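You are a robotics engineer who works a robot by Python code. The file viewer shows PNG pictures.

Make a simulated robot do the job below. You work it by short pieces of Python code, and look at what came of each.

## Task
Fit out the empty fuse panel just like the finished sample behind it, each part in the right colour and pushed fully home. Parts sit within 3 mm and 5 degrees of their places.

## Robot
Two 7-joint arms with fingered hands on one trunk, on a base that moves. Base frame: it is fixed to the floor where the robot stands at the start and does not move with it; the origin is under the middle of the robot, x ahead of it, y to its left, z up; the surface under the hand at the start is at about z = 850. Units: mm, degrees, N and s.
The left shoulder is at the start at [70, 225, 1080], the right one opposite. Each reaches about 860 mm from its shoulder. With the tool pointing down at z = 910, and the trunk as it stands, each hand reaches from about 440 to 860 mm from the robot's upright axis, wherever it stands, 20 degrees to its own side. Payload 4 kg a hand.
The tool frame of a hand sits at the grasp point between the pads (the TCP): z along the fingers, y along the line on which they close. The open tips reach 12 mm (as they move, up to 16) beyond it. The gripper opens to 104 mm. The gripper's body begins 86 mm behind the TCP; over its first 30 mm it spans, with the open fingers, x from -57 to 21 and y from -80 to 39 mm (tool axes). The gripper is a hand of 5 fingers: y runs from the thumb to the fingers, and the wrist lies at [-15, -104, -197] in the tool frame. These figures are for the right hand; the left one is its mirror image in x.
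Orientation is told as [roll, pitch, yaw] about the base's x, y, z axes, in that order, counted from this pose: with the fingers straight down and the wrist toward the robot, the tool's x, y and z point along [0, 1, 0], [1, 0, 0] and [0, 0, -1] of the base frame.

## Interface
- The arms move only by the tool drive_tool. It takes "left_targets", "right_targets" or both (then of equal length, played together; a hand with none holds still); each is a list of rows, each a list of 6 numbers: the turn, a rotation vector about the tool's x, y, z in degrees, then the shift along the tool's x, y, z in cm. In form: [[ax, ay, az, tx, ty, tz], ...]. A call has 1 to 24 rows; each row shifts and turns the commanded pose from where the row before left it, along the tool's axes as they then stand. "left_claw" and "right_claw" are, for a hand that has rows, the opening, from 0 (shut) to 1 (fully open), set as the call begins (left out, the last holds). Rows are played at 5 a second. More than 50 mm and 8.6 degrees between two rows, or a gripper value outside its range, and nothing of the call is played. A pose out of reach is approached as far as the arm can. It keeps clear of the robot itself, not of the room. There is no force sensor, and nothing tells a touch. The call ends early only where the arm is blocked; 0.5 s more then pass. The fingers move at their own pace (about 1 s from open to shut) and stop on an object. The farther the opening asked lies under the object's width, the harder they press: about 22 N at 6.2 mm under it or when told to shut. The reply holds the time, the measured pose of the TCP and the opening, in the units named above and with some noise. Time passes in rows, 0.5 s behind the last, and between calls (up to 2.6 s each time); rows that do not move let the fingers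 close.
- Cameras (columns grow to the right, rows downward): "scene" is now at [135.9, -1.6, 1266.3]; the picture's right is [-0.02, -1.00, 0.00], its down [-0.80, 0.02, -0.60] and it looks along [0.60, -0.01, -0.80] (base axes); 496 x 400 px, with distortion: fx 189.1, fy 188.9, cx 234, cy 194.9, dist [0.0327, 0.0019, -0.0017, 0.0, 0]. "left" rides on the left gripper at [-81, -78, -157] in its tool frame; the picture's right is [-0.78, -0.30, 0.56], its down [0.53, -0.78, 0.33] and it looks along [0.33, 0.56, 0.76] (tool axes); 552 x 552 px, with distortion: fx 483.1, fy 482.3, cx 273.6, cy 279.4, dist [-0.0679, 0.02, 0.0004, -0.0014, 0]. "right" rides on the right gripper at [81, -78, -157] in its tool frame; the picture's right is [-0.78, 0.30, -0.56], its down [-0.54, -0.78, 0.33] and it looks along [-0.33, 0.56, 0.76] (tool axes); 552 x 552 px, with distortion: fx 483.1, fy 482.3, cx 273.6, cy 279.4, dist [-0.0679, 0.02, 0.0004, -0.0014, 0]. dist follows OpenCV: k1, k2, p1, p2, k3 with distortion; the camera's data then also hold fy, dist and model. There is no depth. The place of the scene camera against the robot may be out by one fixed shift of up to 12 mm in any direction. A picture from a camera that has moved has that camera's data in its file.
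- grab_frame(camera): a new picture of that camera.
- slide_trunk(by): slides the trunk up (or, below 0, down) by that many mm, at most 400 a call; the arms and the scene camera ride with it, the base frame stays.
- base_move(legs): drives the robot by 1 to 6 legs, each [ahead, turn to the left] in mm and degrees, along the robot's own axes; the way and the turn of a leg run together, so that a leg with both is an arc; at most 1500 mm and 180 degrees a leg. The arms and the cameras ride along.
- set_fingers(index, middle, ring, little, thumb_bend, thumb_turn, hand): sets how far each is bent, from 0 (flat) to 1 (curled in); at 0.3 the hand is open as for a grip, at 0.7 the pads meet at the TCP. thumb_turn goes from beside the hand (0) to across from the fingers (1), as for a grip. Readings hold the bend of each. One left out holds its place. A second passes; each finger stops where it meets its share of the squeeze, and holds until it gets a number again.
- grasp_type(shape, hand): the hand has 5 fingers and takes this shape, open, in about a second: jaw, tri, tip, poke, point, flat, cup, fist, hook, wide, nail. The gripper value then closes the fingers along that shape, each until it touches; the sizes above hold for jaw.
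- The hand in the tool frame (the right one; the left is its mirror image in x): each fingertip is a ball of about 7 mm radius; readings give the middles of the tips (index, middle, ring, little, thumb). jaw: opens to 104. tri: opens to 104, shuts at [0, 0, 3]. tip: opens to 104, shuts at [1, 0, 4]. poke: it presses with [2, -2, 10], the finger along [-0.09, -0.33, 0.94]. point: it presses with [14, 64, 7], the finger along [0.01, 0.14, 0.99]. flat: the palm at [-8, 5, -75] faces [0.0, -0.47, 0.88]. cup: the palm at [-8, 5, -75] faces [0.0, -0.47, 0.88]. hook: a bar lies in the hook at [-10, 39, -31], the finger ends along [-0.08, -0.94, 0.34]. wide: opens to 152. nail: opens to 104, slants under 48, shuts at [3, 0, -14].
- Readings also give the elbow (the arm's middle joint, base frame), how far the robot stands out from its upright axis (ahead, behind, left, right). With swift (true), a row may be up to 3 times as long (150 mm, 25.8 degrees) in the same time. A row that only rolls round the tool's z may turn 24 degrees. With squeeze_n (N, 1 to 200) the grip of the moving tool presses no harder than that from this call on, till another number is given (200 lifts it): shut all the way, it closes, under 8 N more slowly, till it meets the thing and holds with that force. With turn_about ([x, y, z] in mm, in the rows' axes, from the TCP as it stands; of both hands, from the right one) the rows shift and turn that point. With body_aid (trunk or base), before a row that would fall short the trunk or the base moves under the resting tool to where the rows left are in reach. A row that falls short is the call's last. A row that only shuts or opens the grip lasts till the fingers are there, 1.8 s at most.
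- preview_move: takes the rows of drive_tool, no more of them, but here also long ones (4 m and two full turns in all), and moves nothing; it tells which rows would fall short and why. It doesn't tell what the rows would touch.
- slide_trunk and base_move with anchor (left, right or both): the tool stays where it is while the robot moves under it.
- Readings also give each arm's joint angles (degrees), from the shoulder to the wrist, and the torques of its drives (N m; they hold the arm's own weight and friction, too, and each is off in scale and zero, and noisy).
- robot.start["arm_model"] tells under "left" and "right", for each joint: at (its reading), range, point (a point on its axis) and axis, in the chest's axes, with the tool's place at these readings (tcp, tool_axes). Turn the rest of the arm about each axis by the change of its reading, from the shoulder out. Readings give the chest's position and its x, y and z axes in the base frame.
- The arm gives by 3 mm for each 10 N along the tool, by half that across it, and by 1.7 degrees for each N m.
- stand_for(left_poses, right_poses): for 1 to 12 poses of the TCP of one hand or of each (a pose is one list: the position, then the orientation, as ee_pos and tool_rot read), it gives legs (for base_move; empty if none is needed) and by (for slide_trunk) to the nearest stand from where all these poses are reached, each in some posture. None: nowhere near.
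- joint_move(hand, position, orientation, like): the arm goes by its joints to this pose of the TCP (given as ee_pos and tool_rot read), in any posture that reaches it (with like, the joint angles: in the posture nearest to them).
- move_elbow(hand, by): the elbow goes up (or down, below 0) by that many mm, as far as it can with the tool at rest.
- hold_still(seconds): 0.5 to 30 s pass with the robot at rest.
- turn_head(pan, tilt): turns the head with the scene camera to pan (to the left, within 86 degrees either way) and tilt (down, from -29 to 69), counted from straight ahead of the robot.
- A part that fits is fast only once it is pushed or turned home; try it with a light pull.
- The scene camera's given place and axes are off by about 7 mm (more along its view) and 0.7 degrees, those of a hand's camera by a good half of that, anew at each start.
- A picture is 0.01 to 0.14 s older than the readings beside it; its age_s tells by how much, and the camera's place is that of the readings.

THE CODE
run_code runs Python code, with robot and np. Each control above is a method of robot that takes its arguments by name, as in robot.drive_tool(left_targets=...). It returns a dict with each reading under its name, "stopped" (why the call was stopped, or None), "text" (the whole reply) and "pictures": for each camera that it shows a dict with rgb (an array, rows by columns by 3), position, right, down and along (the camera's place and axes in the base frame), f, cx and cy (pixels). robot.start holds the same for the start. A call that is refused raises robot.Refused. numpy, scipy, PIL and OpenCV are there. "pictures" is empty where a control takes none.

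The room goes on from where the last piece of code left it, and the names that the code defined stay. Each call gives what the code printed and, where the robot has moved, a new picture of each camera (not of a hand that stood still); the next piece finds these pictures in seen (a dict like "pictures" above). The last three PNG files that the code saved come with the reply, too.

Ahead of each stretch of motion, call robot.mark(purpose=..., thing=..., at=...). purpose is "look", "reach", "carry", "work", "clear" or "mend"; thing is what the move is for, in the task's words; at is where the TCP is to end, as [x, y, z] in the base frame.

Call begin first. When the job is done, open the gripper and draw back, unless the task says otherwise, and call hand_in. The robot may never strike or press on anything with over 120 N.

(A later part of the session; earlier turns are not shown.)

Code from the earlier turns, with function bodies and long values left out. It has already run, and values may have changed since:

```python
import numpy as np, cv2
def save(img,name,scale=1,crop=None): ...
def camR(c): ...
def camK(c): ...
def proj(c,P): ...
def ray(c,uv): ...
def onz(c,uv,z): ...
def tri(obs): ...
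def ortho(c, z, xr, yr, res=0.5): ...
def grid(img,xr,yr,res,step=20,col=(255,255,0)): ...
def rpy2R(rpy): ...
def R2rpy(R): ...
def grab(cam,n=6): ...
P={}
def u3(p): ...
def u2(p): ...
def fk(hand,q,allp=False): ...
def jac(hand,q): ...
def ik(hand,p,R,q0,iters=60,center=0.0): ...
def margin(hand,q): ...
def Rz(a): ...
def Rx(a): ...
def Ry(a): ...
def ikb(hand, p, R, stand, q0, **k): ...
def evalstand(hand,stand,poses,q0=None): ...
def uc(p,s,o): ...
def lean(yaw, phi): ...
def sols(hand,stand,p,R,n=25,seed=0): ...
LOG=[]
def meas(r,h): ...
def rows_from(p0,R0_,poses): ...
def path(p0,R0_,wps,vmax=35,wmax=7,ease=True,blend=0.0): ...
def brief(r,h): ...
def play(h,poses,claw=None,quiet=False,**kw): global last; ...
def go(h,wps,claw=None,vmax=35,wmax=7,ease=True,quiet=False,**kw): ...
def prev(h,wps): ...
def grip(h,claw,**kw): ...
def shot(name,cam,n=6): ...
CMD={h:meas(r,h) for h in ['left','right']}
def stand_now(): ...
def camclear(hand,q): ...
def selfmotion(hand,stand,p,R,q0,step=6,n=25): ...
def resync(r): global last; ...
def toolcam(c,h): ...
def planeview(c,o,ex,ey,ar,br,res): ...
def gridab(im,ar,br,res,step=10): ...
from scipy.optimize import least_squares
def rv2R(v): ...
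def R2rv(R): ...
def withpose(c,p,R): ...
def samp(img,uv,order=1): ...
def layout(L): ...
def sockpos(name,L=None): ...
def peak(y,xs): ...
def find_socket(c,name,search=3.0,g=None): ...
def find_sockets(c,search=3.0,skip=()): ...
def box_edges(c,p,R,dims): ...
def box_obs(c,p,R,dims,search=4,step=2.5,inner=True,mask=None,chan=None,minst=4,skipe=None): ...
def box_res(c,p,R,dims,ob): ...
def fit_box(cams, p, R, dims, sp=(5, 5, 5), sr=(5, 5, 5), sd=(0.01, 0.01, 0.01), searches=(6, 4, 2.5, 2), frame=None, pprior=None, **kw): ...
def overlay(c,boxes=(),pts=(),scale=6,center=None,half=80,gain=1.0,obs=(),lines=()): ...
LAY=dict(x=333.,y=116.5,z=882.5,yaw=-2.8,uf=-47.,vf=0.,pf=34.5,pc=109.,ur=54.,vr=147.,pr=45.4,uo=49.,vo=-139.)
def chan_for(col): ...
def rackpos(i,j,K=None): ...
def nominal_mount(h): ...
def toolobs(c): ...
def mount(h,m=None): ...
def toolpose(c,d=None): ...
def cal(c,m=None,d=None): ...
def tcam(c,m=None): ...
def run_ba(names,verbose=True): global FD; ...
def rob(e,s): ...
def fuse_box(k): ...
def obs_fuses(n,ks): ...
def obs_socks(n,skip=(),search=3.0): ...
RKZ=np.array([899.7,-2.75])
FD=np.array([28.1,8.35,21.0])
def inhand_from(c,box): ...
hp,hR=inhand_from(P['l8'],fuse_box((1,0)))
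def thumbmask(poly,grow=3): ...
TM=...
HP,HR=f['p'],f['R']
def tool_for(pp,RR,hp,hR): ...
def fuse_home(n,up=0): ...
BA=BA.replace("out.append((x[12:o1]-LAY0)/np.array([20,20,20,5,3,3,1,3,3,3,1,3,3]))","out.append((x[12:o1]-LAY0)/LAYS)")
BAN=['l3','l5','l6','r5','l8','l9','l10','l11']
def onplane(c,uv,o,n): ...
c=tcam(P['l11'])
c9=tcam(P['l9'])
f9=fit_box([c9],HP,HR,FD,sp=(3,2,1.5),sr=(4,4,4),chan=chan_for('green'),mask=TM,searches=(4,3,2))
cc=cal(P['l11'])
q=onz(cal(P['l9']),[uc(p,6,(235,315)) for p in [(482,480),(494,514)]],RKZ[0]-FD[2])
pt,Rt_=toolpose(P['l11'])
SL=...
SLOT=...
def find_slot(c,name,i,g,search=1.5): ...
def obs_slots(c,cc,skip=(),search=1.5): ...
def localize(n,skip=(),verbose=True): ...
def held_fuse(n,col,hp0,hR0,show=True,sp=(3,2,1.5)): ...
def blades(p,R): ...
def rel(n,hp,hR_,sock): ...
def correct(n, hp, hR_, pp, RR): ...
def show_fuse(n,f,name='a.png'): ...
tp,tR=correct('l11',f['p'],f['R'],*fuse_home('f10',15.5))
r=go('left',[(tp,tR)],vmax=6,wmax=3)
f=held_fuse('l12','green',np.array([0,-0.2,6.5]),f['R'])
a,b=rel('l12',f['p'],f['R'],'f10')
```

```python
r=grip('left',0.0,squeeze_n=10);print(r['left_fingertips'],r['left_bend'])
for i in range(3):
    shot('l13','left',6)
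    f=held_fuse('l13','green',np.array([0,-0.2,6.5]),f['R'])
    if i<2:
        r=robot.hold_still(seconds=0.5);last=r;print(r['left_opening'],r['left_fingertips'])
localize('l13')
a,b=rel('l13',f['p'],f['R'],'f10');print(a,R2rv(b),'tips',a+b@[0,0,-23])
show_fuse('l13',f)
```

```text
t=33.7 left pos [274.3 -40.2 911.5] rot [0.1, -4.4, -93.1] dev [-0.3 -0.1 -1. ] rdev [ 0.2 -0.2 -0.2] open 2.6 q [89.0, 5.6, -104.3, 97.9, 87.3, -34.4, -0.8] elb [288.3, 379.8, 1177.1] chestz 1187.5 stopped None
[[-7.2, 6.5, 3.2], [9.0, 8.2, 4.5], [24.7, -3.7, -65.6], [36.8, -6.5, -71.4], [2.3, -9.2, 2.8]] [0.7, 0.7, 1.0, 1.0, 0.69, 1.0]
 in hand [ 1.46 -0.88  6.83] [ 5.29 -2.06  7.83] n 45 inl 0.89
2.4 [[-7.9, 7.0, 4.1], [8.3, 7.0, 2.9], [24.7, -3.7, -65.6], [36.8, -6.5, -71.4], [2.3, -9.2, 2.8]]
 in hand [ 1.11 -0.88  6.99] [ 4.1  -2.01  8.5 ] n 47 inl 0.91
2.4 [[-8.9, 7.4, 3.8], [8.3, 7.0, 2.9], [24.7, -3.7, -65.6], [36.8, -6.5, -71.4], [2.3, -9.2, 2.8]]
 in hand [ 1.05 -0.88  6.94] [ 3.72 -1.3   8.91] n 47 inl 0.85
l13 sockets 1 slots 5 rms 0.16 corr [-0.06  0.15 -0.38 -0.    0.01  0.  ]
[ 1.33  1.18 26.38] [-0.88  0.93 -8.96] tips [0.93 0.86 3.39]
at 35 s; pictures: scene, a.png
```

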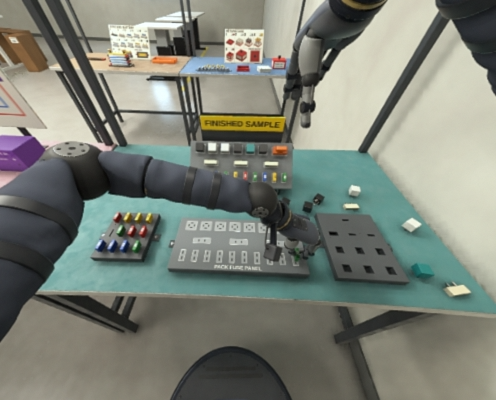

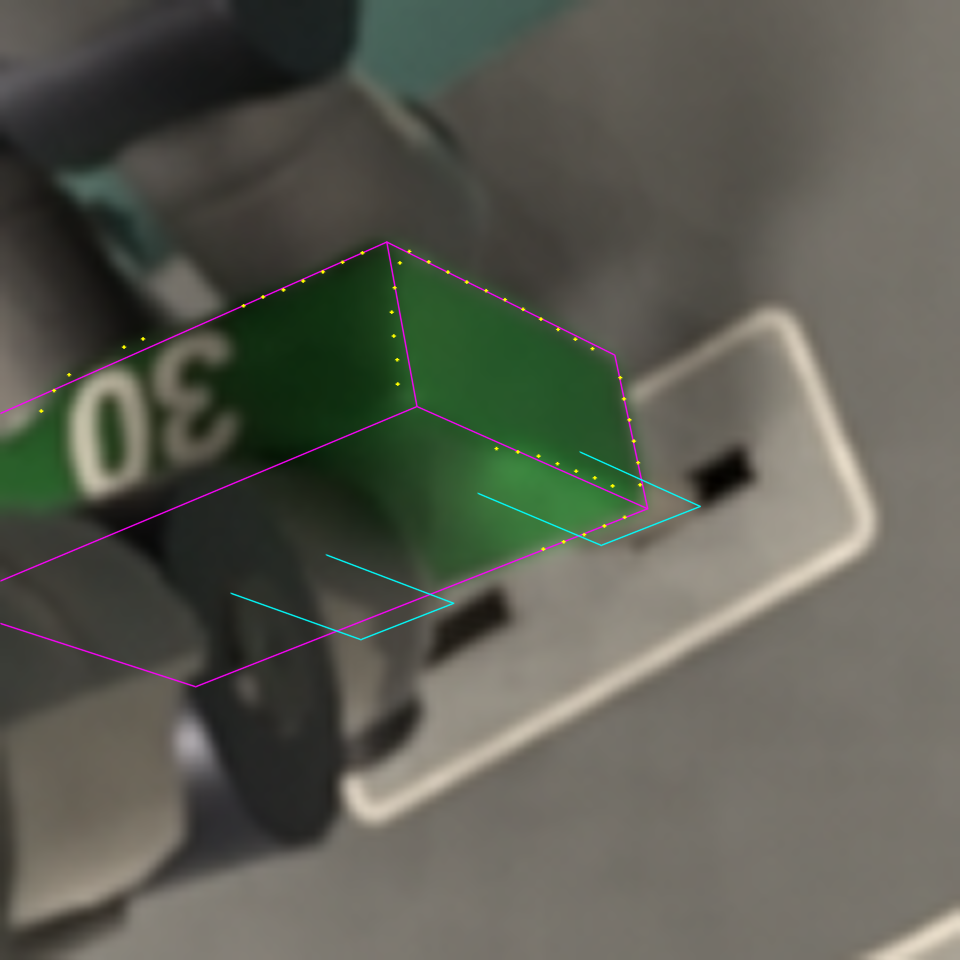

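```python
tp,tR=correct('l13',f['p'],f['R'],*fuse_home('f10',14.5))
r=go('left',[(tp,tR)],vmax=6,wmax=5);print(r['left_fingertips'],r['left_bend'])
shot('l14','left',12);localize('l14')
f=held_fuse('l14','green',np.array([1,-0.8,6.7]),f['R'])
a,b=rel('l14',f['p'],f['R'],'f10');print(a,R2rv(b),'tips',a+b@[0,0,-23])
show_fuse('l14',f)
```

```text
t=35.9 left pos [273.  -40.6 909.8] rot [1.0, -3.7, -84.2] dev [-0.2  0.9 -1.4] rdev [ 0.1 -0.1 -0.2] open 2.5 q [91.0, 4.5, -106.9, 101.6, 71.3, -34.5, 22.7] elb [287.5, 373.8, 1190.1] chestz 1191.4 stopped None
[[-8.9, 7.4, 3.8], [8.3, 7.0, 2.9], [24.7, -3.7, -65.6], [36.8, -6.5, -71.4], [0.5, -9.5, 2.8]] [0.7, 0.7, 1.0, 1.0, 0.69, 1.0]
l14 sockets 1 slots 4 rms 0.19 corr [ 0.39  0.46 -0.74 -0.    0.05 -0.03]
 in hand [ 0.84 -0.69  7.12] [ 3.48 -1.65  8.56] n 49 inl 0.88
[ 0.07  0.15 24.75] [-0.35  0.46  0.32] tips [-0.11  0.01  1.76]
at 36 s; pictures: scene, left, a.png
```

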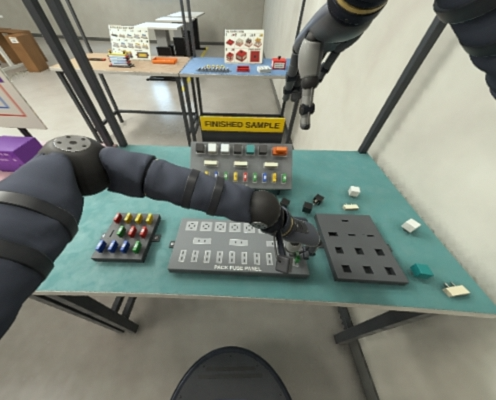

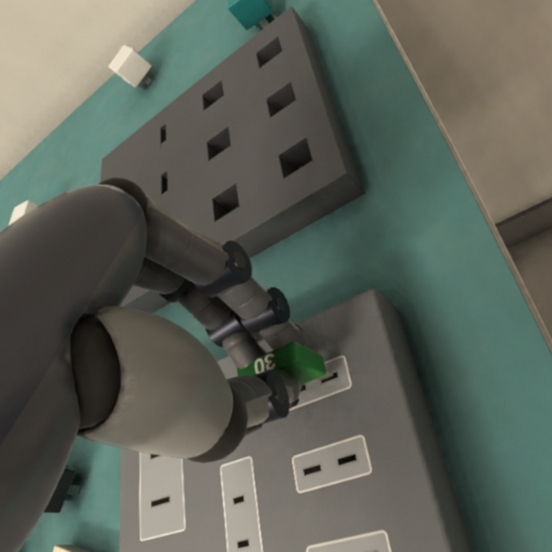

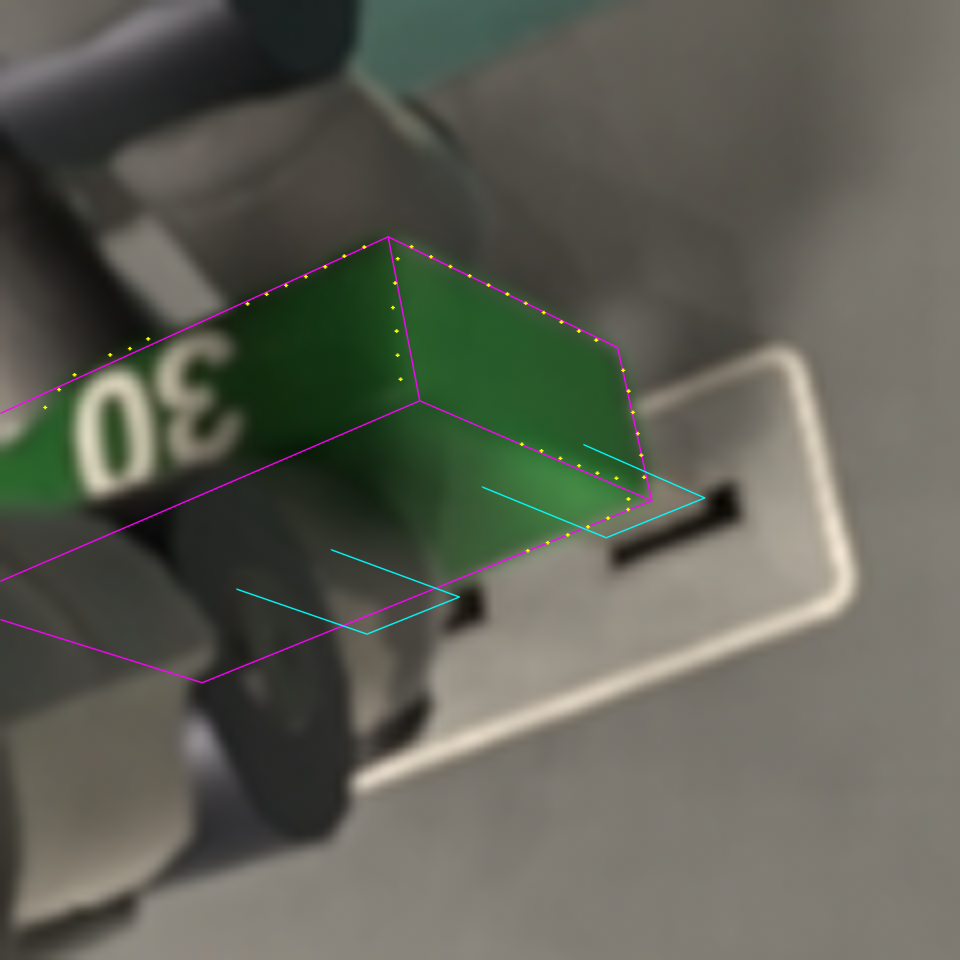

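```python
robot.mark(purpose='work',thing='green fuse',at=[273,-41,893])
p0,Rc=CMD['left']
print(last['left_joint torques'])
r=go('left',[(p0+[0,0,-8],Rc)],vmax=2.5,ease=False);print(r['left_joint torques'])
shot('l15','left',8);localize('l15')
f=held_fuse('l15','green',f['p'],f['R'])
a,b=rel('l15',f['p'],f['R'],'f10');print(a,R2rv(b),'tips',a+b@[0,0,-23])
show_fuse('l15',f)
```

```text
[14.24, -0.78, 6.82, -0.55, -0.42, 0.86, 0.17]
t=36.9 left pos [275.1 -42.9 906.2] rot [1.1, -3.9, -84.3] dev [ 1.9 -1.4  3. ] rdev [-0.  -0.2 -0.3] open 3.6 q [90.3, 4.4, -107.2, 101.0, 70.7, -34.2, 22.5] elb [287.0, 373.5, 1188.7] chestz 1190.6 stopped None
[12.03, -1.32, 4.04, -0.47, 0.11, 0.28, 0.02]
l15 sockets 1 slots 4 rms 0.2 corr [-0.26  0.24 -0.74 -0.    0.04 -0.03]
 in hand [0.79 0.1  7.27] [ 2.58 -5.17  4.72] n 46 inl 0.96
[ 1.29 -1.32 20.61] [-1.77  3.88  4.  ] tips [-0.24 -2.09 -2.33]
at 37 s; pictures: scene, left, a.png
```

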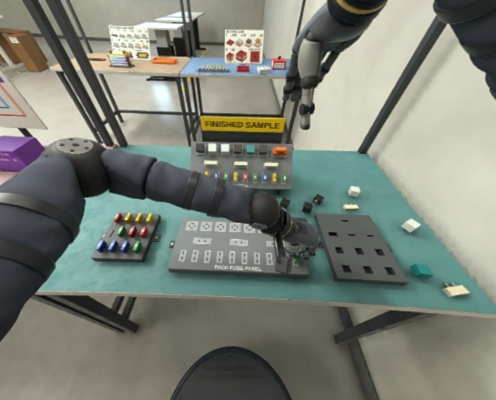

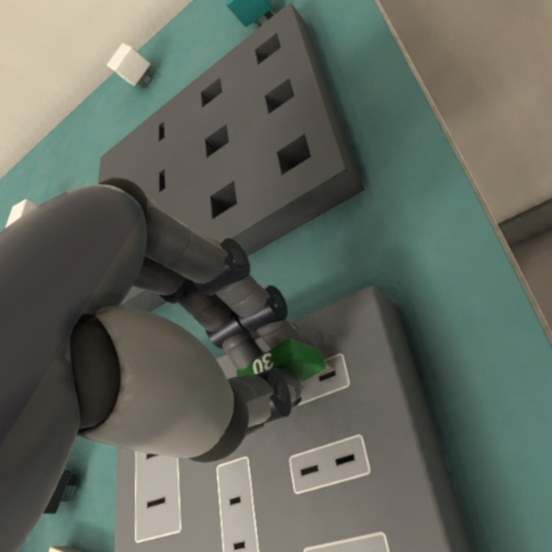

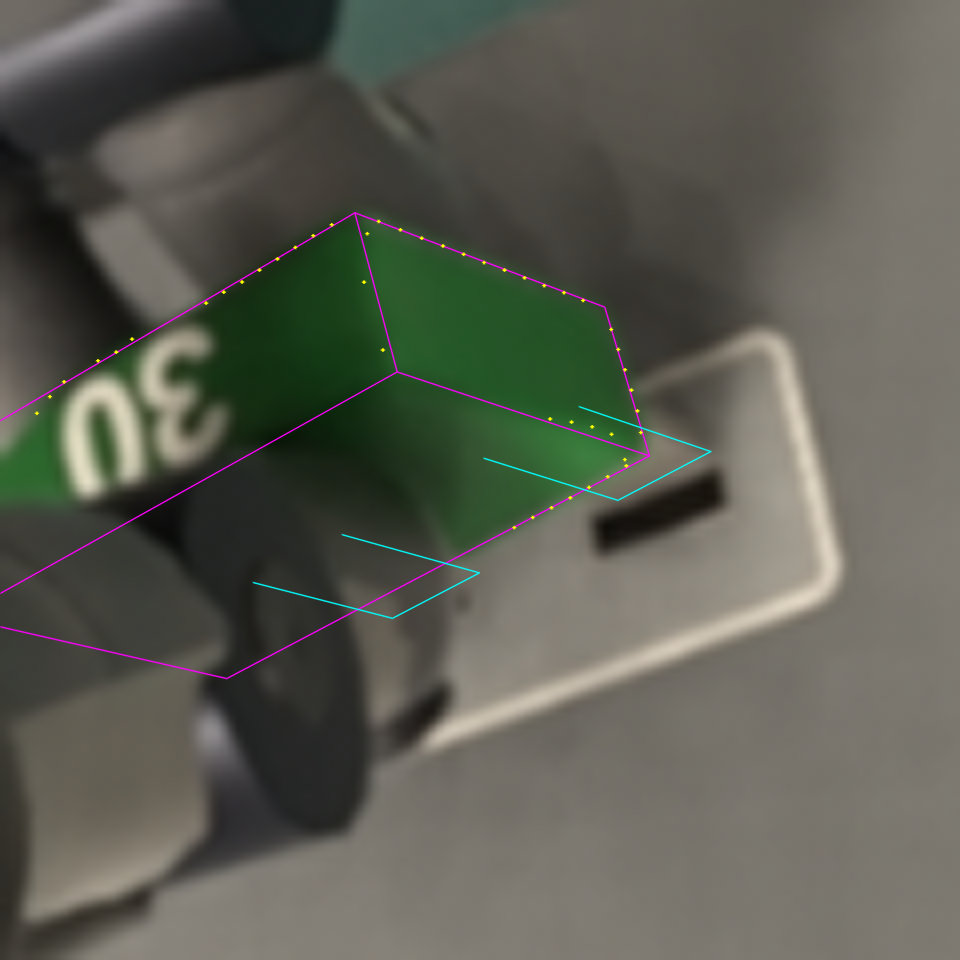

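```python
def force(h,r1,r0):
    J=jac(h,r1[h+'_joint angles'])[0][:3]/1000
    dt=np.array(r1[h+'_joint torques'])-np.array(r0[h+'_joint torques'])
    w=1/np.array([.6,.6,.3,.2,.06,.06,.04])
    F=np.linalg.lstsq(J.T*w[:,None],-dt*w,rcond=None)[0]
    return Rz(r1['robot x, y, heading'][2])@F,(J.T@F+dt).round(2)
print(force('left',LOG[-1][2],LOG[-2][2]))
for n in ['l11','l12','l13','l14','l15']:
    p,R=toolpose(P[n]);print(n,p,p-P[n]['cmd'][0],R2rv(R@P[n]['cmd'][1].T))
o=sockpos('f10');Rp=Rz(LAY['yaw'])
ims=[gridab(planeview(cal(P[n]),o,Rp@[0,-1,0],Rp@[-1,0,0],(-14,14),(-20,20),0.05),(-14,14),(-20,20),0.05,2) for n in ['l14','l15']]
save(np.hstack(ims)*1.3,'a.png')
shot('s7','scene',12);save(P['s7']['rgb'],'b.png',12,(265,225,335,285))
```

```text
(array([ 1.49, -0.16,  6.33]), array([ 0.21,  0.03,  0.02, -0.56,  0.22,  0.05, -0.14]))
l11 [278.56 -40.09 914.95] [-0.52 -0.97 -1.97] [0.18 0.12 0.09]
l12 [274.46 -40.36 910.98] [-0.18 -0.28 -1.54] [ 0.2  -0.14 -0.15]
l13 [274.32 -40.5  911.04] [-0.32 -0.42 -1.48] [ 0.2  -0.23 -0.19]
l14 [273.15 -41.51 909.56] [-0.04 -0.05 -1.6 ] [ 0.17 -0.07 -0.22]
l15 [274.24 -42.22 905.51] [ 1.05 -0.76  2.34] [-0.05 -0.2  -0.24]
at 37 s; pictures: a.png, b.png
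```

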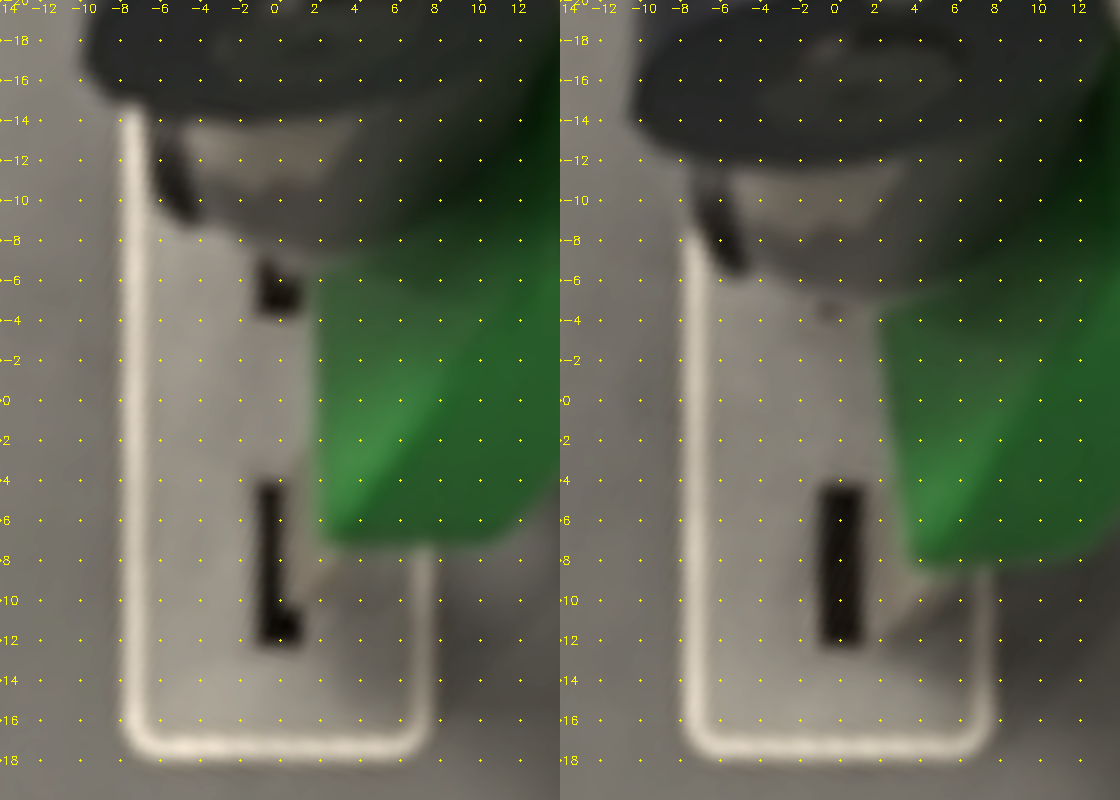

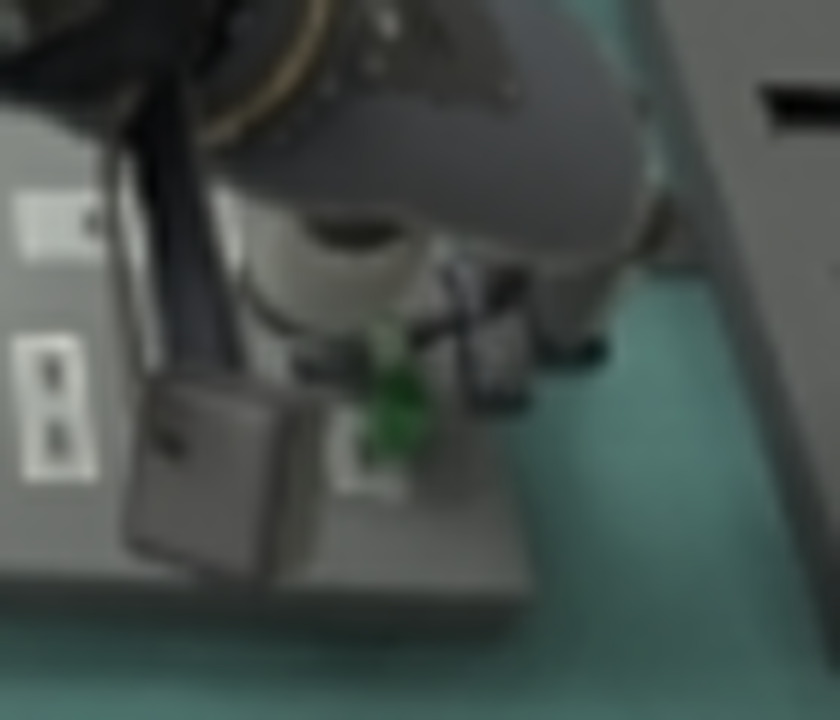

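```python
robot.mark(purpose='mend',thing='green fuse',at=[274,-41,908])
def held_fuse(n,col,hp0,hR0,z=None,sz=0.3):
    c=tcam(P[n]);hp0=np.array(hp0,float)
    if z is not None:
        d=hp0-c['position'];hp0=hp0+d*(z-hp0[2])/d[2]
    f=fit_box([c],hp0,hR0,FD,sp=(3,2,sz),sr=(4,4,4),chan=chan_for(col),mask=TM,searches=(7,5,3,2))
    print(' in hand',f['p'],R2rv(f['R']@hR.T),'n',f['n'],'inl',round(f['inl'],2))
    return f
def report(n,f,sock):
    a,b=rel(n,f['p'],f['R'],sock);print(' rel',a,R2rv(b),'far tip',a+b@[8,0,-22.5],'near tip',a+b@[-8,0,-22.5])
    return a,b
p0,Rc=CMD['left']
r=go('left',[(p0+[0,0,6.3],Rc)],vmax=7,ease=False)
shot('l16','left',12);localize('l16')
f=held_fuse('l16','green',f['p'],f['R'],z=5.5);report('l16',f,'f10')
show_fuse('l16',f)
def sockview(n,s,ar=(-14,14),br=(-20,20),res=0.05):
    return gridab(planeview(cal(P[n]),sockpos(s),Rp@[0,-1,0],Rp@[-1,0,0],ar,br,res),ar,br,res,2)
save(sockview('l16','f10')*1.3,'b.png')
```

```text
t=37.6 left pos [274.  -42.  909.2] rot [1.1, -3.7, -84.3] dev [ 0.8 -0.5 -0.3] rdev [ 0.2 -0.2 -0.3] open 3.6 q [90.7, 4.6, -106.9, 101.4, 71.2, -34.5, 22.4] elb [289.1, 373.7, 1187.8] chestz 1190.4 stopped None
l16 sockets 1 slots 4 rms 0.18 corr [-0.31  0.7  -1.06 -0.    0.05 -0.02]
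 in hand [-0.28 -0.99  5.53] [ 0.33 -1.96  4.08] n 43 inl 0.98
 rel [-0.73  0.39 24.34] [-3.59  0.61  4.73] far tip [ 7.06 -0.37  1.78] near tip [-8.88 -1.68  1.99]
at 38 s; pictures: scene, a.png, b.png
```

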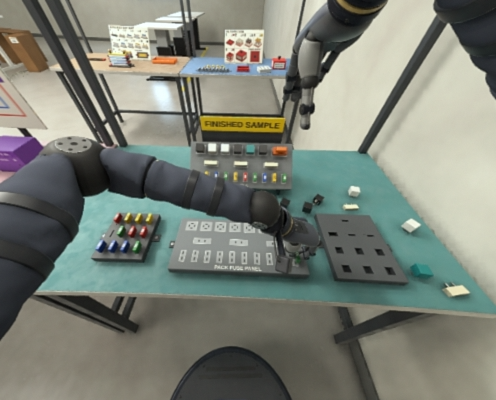

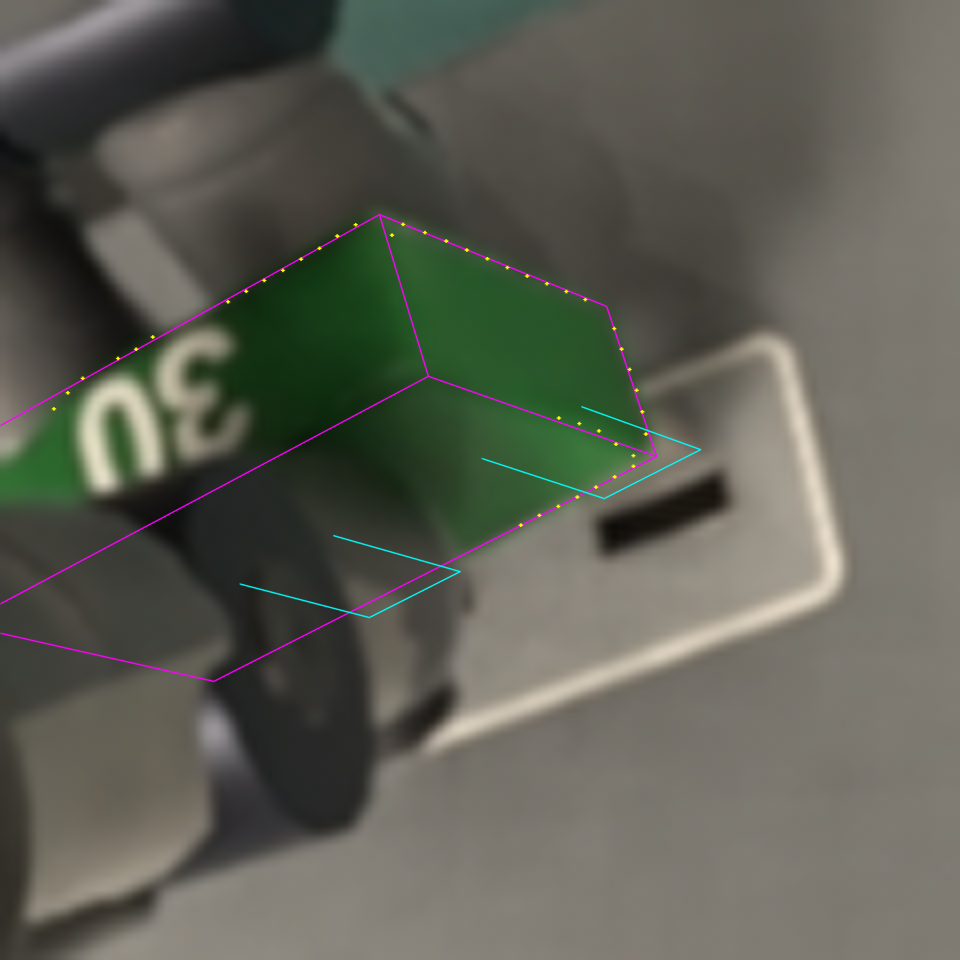

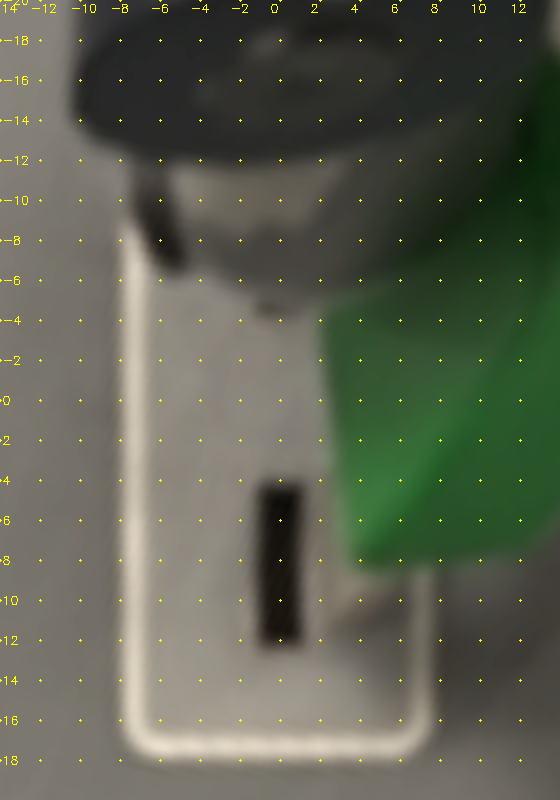

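```python
tp,tR=correct('l16',f['p'],f['R'],*fuse_home('f10',13.2))
r=go('left',[(tp,tR)],vmax=6,wmax=4)
shot('l17','left',12);localize('l17')
f=held_fuse('l17','green',f['p'],f['R'],z=5.5);report('l17',f,'f10')
show_fuse('l17',f);save(sockview('l17','f10')*1.3,'b.png')
```

```text
t=38.5 left pos [274.  -41.1 906.4] rot [1.9, -0.1, -88.7] dev [ 0.2  1.2 -2.4] rdev [0.2 0.  0.1] open 3.6 q [92.3, 2.1, -107.3, 98.2, 80.1, -36.3, 12.2] elb [288.2, 357.6, 1197.9] chestz 1190.4 stopped None
l17 sockets 1 slots 5 rms 0.17 corr [ 0.6  -0.26 -0.04 -0.01  0.01 -0.03]
 in hand [-0.27 -1.09  5.52] [ 0.39 -2.07  3.57] n 47 inl 0.94
 rel [ 0.01  0.12 23.79] [0.13 0.22 0.8 ] far tip [7.92 0.28 1.26] near tip [-8.07  0.06  1.32]
at 38 s; pictures: scene, left, a.png, b.png
```

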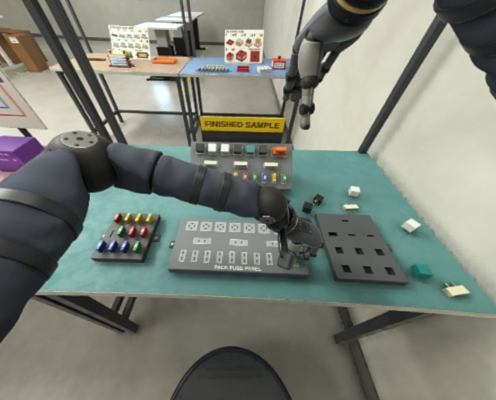

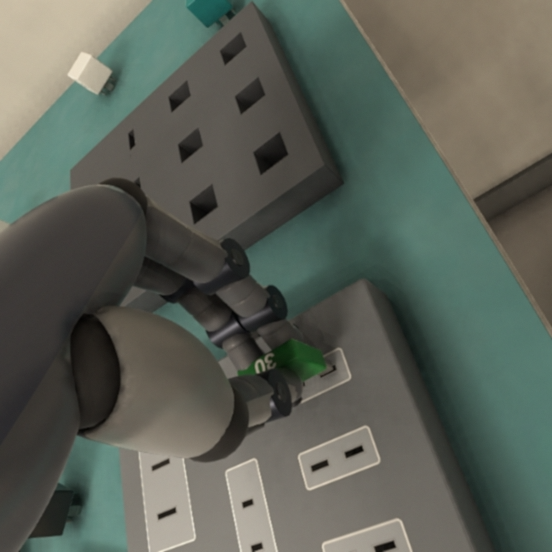

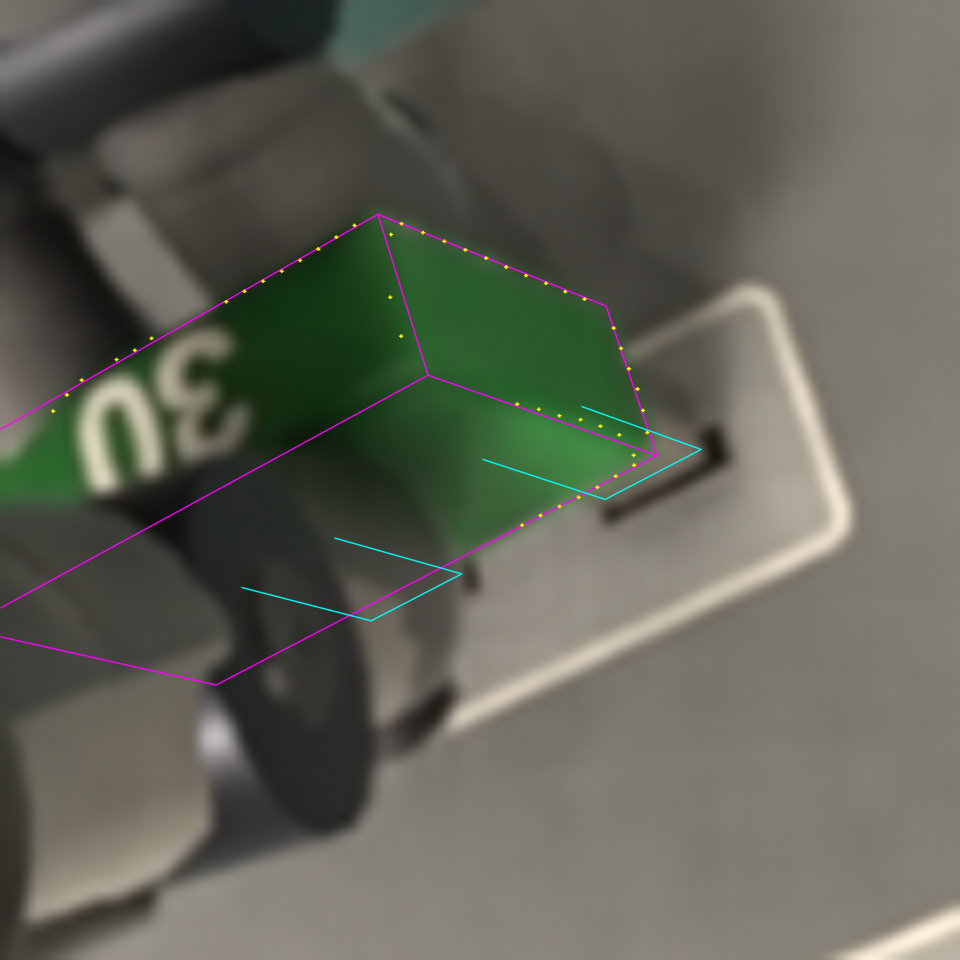

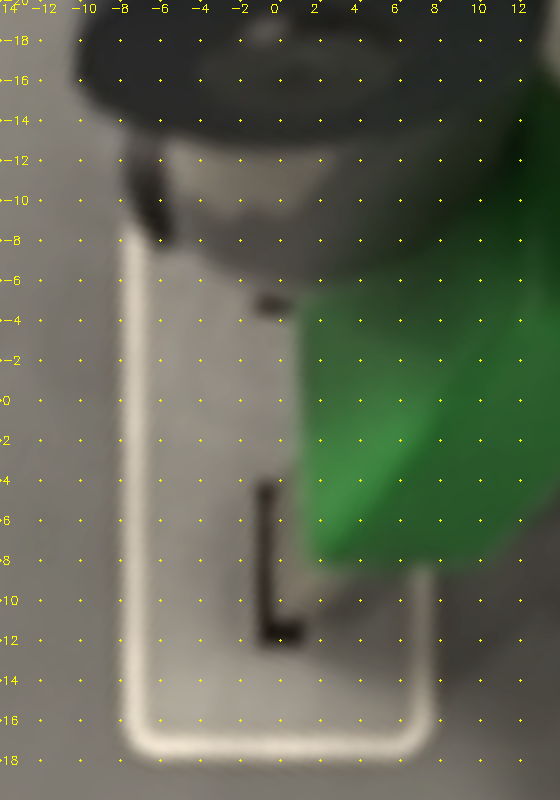

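```python
robot.mark(purpose='work',thing='green fuse',at=[274,-41,893])
def dev(n):
    p,R=toolpose(P[n]);print(' tool',p,'dev',p-P[n]['cmd'][0])
dev('l17')
p0,Rc=CMD['left'];r0=last
r=go('left',[(p0+[0,0,-5],Rc)],vmax=1.7,ease=False);print(force('left',r,r0))
shot('l18','left',12);localize('l18');dev('l18')
f=held_fuse('l18','green',f['p'],f['R'],z=5.5);report('l18',f,'f10')
show_fuse('l18',f);save(sockview('l18','f10')*1.3,'b.png')
```

```text
tool [274.14 -42.28 906.99] dev [ 0.38 -0.03 -1.84]
t=39.3 left pos [274.4 -41.8 903.2] rot [2.0, -0.2, -88.8] dev [ 0.6  0.5 -0.6] rdev [ 0.1 -0.1 -0. ] open 3.6 q [91.7, 2.1, -107.5, 98.1, 79.4, -36.0, 12.3] elb [291.4, 360.7, 1196.5] chestz 1190.5 stopped None
(array([0.12, 0.87, 4.52]), array([-0.29,  0.34,  0.04,  0.16, -0.05, -0.  ,  0.03]))
l18 sockets 1 slots 5 rms 0.17 corr [ 0.17 -0.14 -0.5  -0.01  0.04 -0.  ]
 tool [273.94 -42.31 902.98] dev [ 0.19 -0.06 -0.85]
 in hand [-0.09 -1.02  5.51] [ 0.11 -2.35  4.49] n 51 inl 0.82
 rel [ 0.02  0.01 19.79] [-0.26  0.42 -0.17] far tip [ 7.85 -0.11 -2.77] near tip [-8.15 -0.06 -2.65]
at 39 s; pictures: scene, left, a.png, b.png
```

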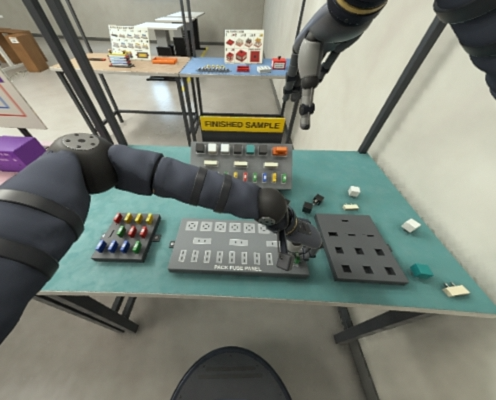

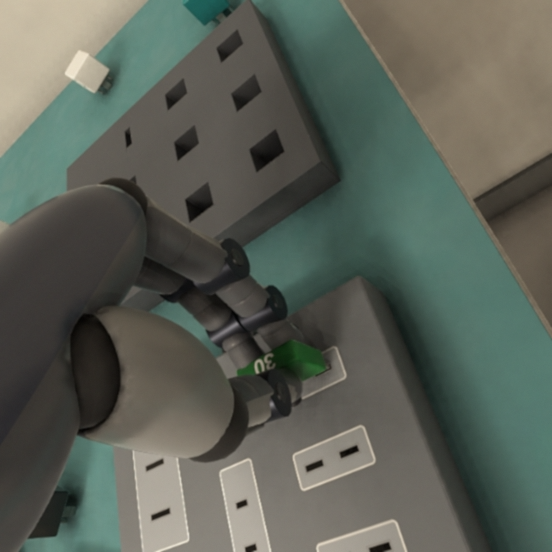

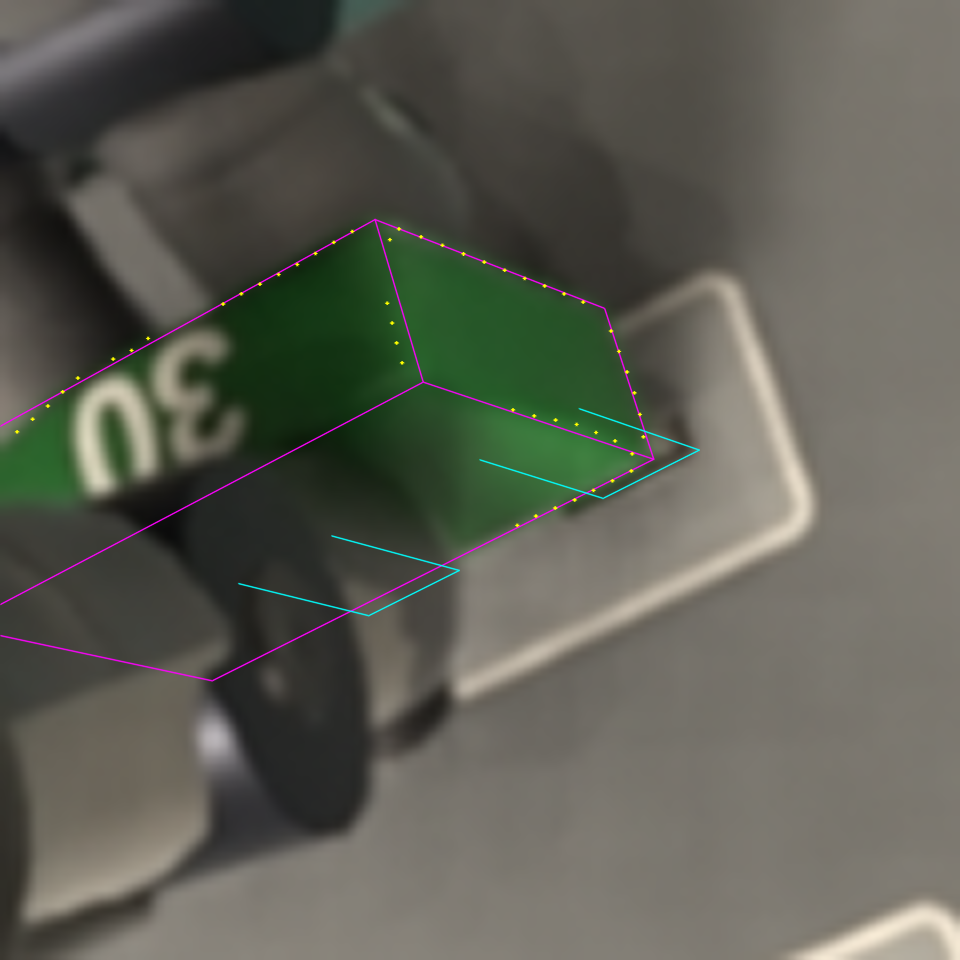

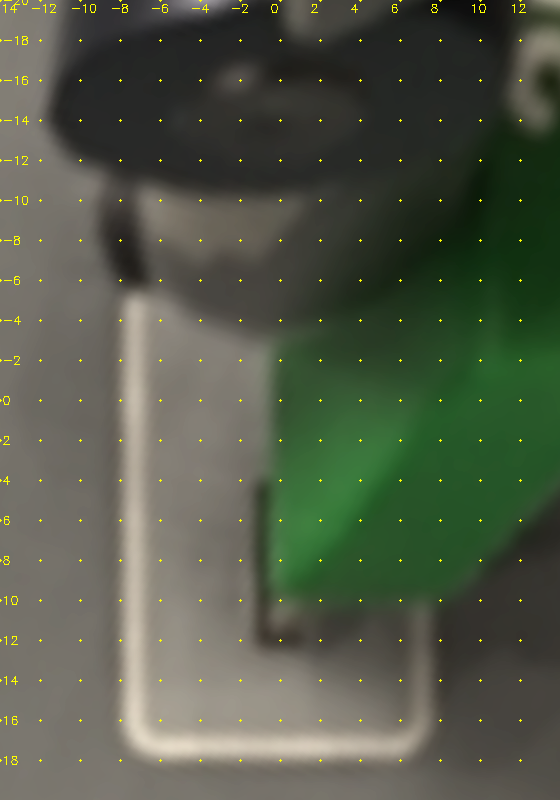

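```python
p0,Rc=CMD['left']
r=go('left',[(p0+[0,0,-10.5],Rc)],vmax=2.7,ease=False,squeeze_n=200);print(force('left',r,r0),r['left_fingertips'])
shot('l19','left',12);localize('l19');dev('l19')
def seated(n,col,sock,show=True):
    cc=cal(P[n]);p,R=fuse_home(sock)
    best=None
    for up in (0,3,6):
        g=fit_box([cc],p+[0,0,up],R,FD,sp=(0.3,0.3,4),sr=(1.5,1.5,1),chan=chan_for(col),mask=TM,searches=(7,5,3,2))
        if best is None or g['inl']*g['n']>best['inl']*best['n']: best=g
    g=best
    print(' seated fit',((g['p']-p)@Rz(LAY['yaw'])),R2rv(g['R']@R.T),g['n'],round(g['inl'],2))
    if show: save(overlay(cc,[(g['p'],g['R'],FD)],half=60,scale=8,gain=1.3,obs=g['obs']),'a.png')
    return g
g=seated('l19','green','f10');print(inhand_from(P['l19'],(g['p'],g['R']))[0])
```

```text
t=40.6 left pos [273.6 -42.8 898.9] rot [1.9, -0.5, -88.7] dev [-0.2 -0.5  5.6] rdev [-0.2  0.   0.1] open 3.1 q [91.4, 1.7, -108.5, 97.6, 78.6, -34.8, 13.0] elb [290.2, 356.1, 1191.5] chestz 1191.3 stopped None
(array([ 0.39,  0.89, 12.95]), array([-0.55,  0.42,  0.12,  0.57, -0.17, -0.02,  0.04])) [[-6.9, 6.8, 3.4], [6.8, 7.3, 2.9], [24.7, -5.9, -65.9], [36.8, -6.5, -71.4], [1.4, -8.5, 2.7]]
l19 sockets 1 slots 5 rms 0.17 corr [ 0.02 -0.32 -0.96 -0.01  0.07  0.03]
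 tool [273.57 -43.36 898.41] dev [-0.18 -1.11  5.08]
 seated fit [-0.39 -0.47  6.75] [ 1.95 -0.76  0.63] 50 0.84
[-0.06 -1.62  3.42]
at 41 s; pictures: scene, left, a.png
```

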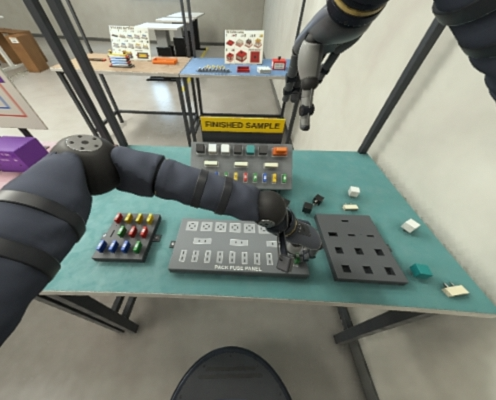

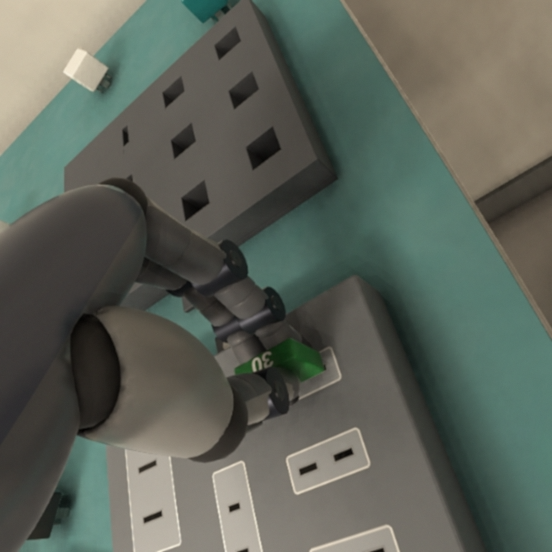

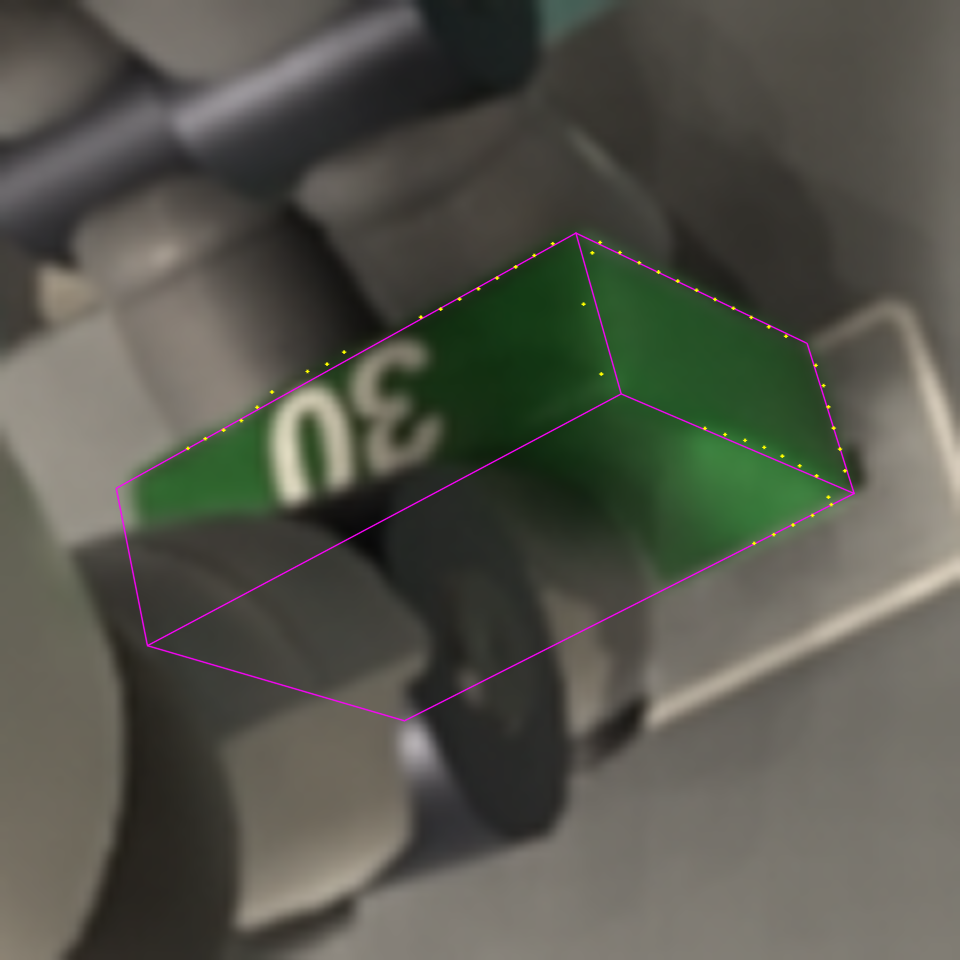

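```python
p0,Rc=CMD['left']
r=go('left',[(p0+[0,0.5,-8],Rc)],vmax=2.7,ease=False);print(force('left',r,r0),r['left_fingertips'])
shot('l20','left',12);localize('l20');dev('l20')
g=seated('l20','green','f10');print(inhand_from(P['l20'],(g['p'],g['R']))[0])
```

```text
t=41.5 left pos [273.7 -43.1 893.7] rot [2.1, -0.7, -88.8] dev [-0.1 -1.3  8.4] rdev [-0.4 -0.2 -0. ] open 3.8 q [90.7, 1.8, -108.9, 97.5, 77.8, -34.4, 12.8] elb [289.7, 358.1, 1188.3] chestz 1191.3 stopped None
(array([ 0.67, -0.14, 16.26]), array([-0.97,  0.49,  0.22,  0.29, -0.12, -0.03,  0.08])) [[-6.9, 6.8, 3.4], [11.4, 8.3, 2.3], [24.7, -5.9, -65.9], [36.8, -6.5, -71.4], [1.4, -8.5, 2.7]]
l20 sockets 1 slots 5 rms 0.17 corr [-0.27  0.08 -0.44 -0.    0.   -0.04]
 tool [273.29 -42.74 892.78] dev [-0.47 -0.99  7.45]
 seated fit [-0.08 -0.13  1.22] [ 0.79 -0.92  0.58] 49 0.9
[ 0.53 -1.32  3.35]
at 41 s; pictures: scene, left, a.png
```

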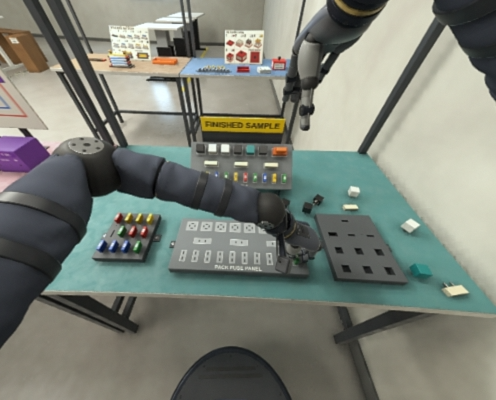

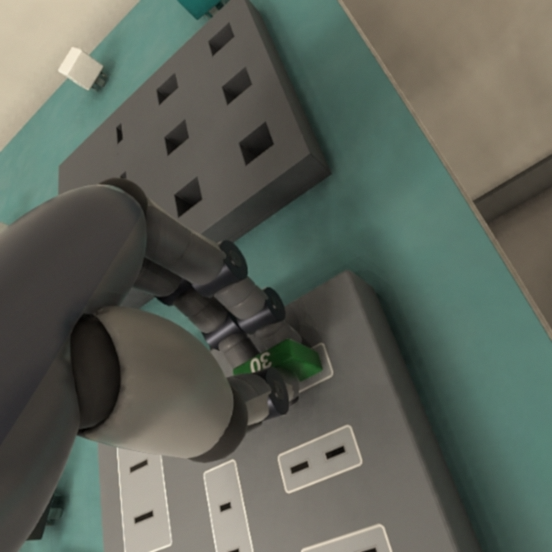

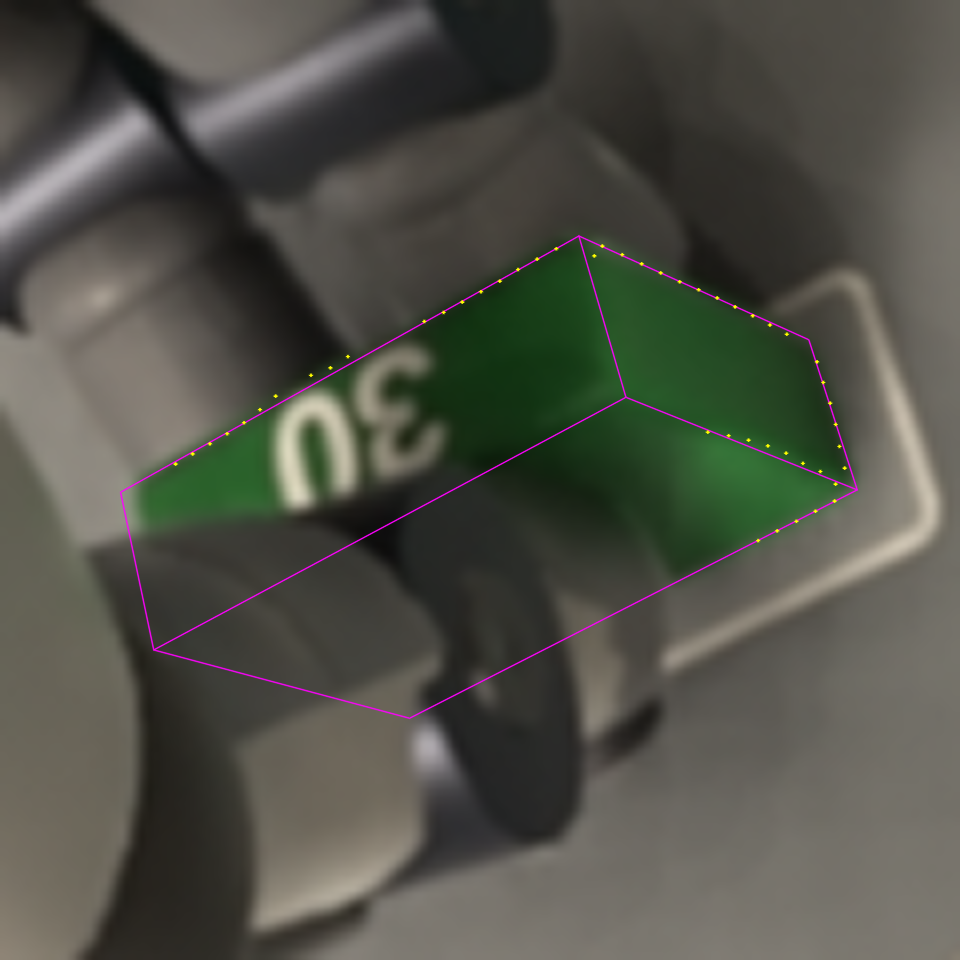

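```python
p0,Rc=CMD['left']
r=go('left',[(p0+[0,0.3,-5],Rc)],vmax=2.7,ease=False);print(force('left',r,r0),r['left_fingertips'])
shot('l21','left',12);localize('l21');dev('l21')
g=seated('l21','green','f10');print(inhand_from(P['l21'],(g['p'],g['R']))[0])
```

```text
t=42.0 left pos [273.7 -42.5 893.2] rot [2.3, -0.9, -88.7] dev [-0.1 -1.  12.9] rdev [-0.6 -0.4  0.1] open 3.0 q [90.4, 1.7, -108.9, 97.3, 77.2, -34.3, 13.2] elb [288.9, 356.0, 1187.2] chestz 1191.5 stopped None
(array([ 0.78,  3.44, 25.68]), array([-1.26, -0.04,  0.41,  0.24, -0.07, -0.03, -0.02])) [[-6.9, 6.8, 3.4], [8.0, 7.4, 2.9], [24.7, -5.9, -65.9], [36.8, -6.5, -71.4], [1.1, -7.7, 2.5]]
l21 sockets 1 slots 5 rms 0.18 corr [ 0.3  -0.05 -1.07  0.    0.08 -0.04]
 tool [273.31 -42.52 892.18] dev [-0.44 -1.07 11.85]
 seated fit [-0.13 -0.16  1.12] [ 0.87 -0.96  0.64] 52 0.85
[ 0.48 -1.08  2.84]
at 42 s; pictures: scene, a.png
```

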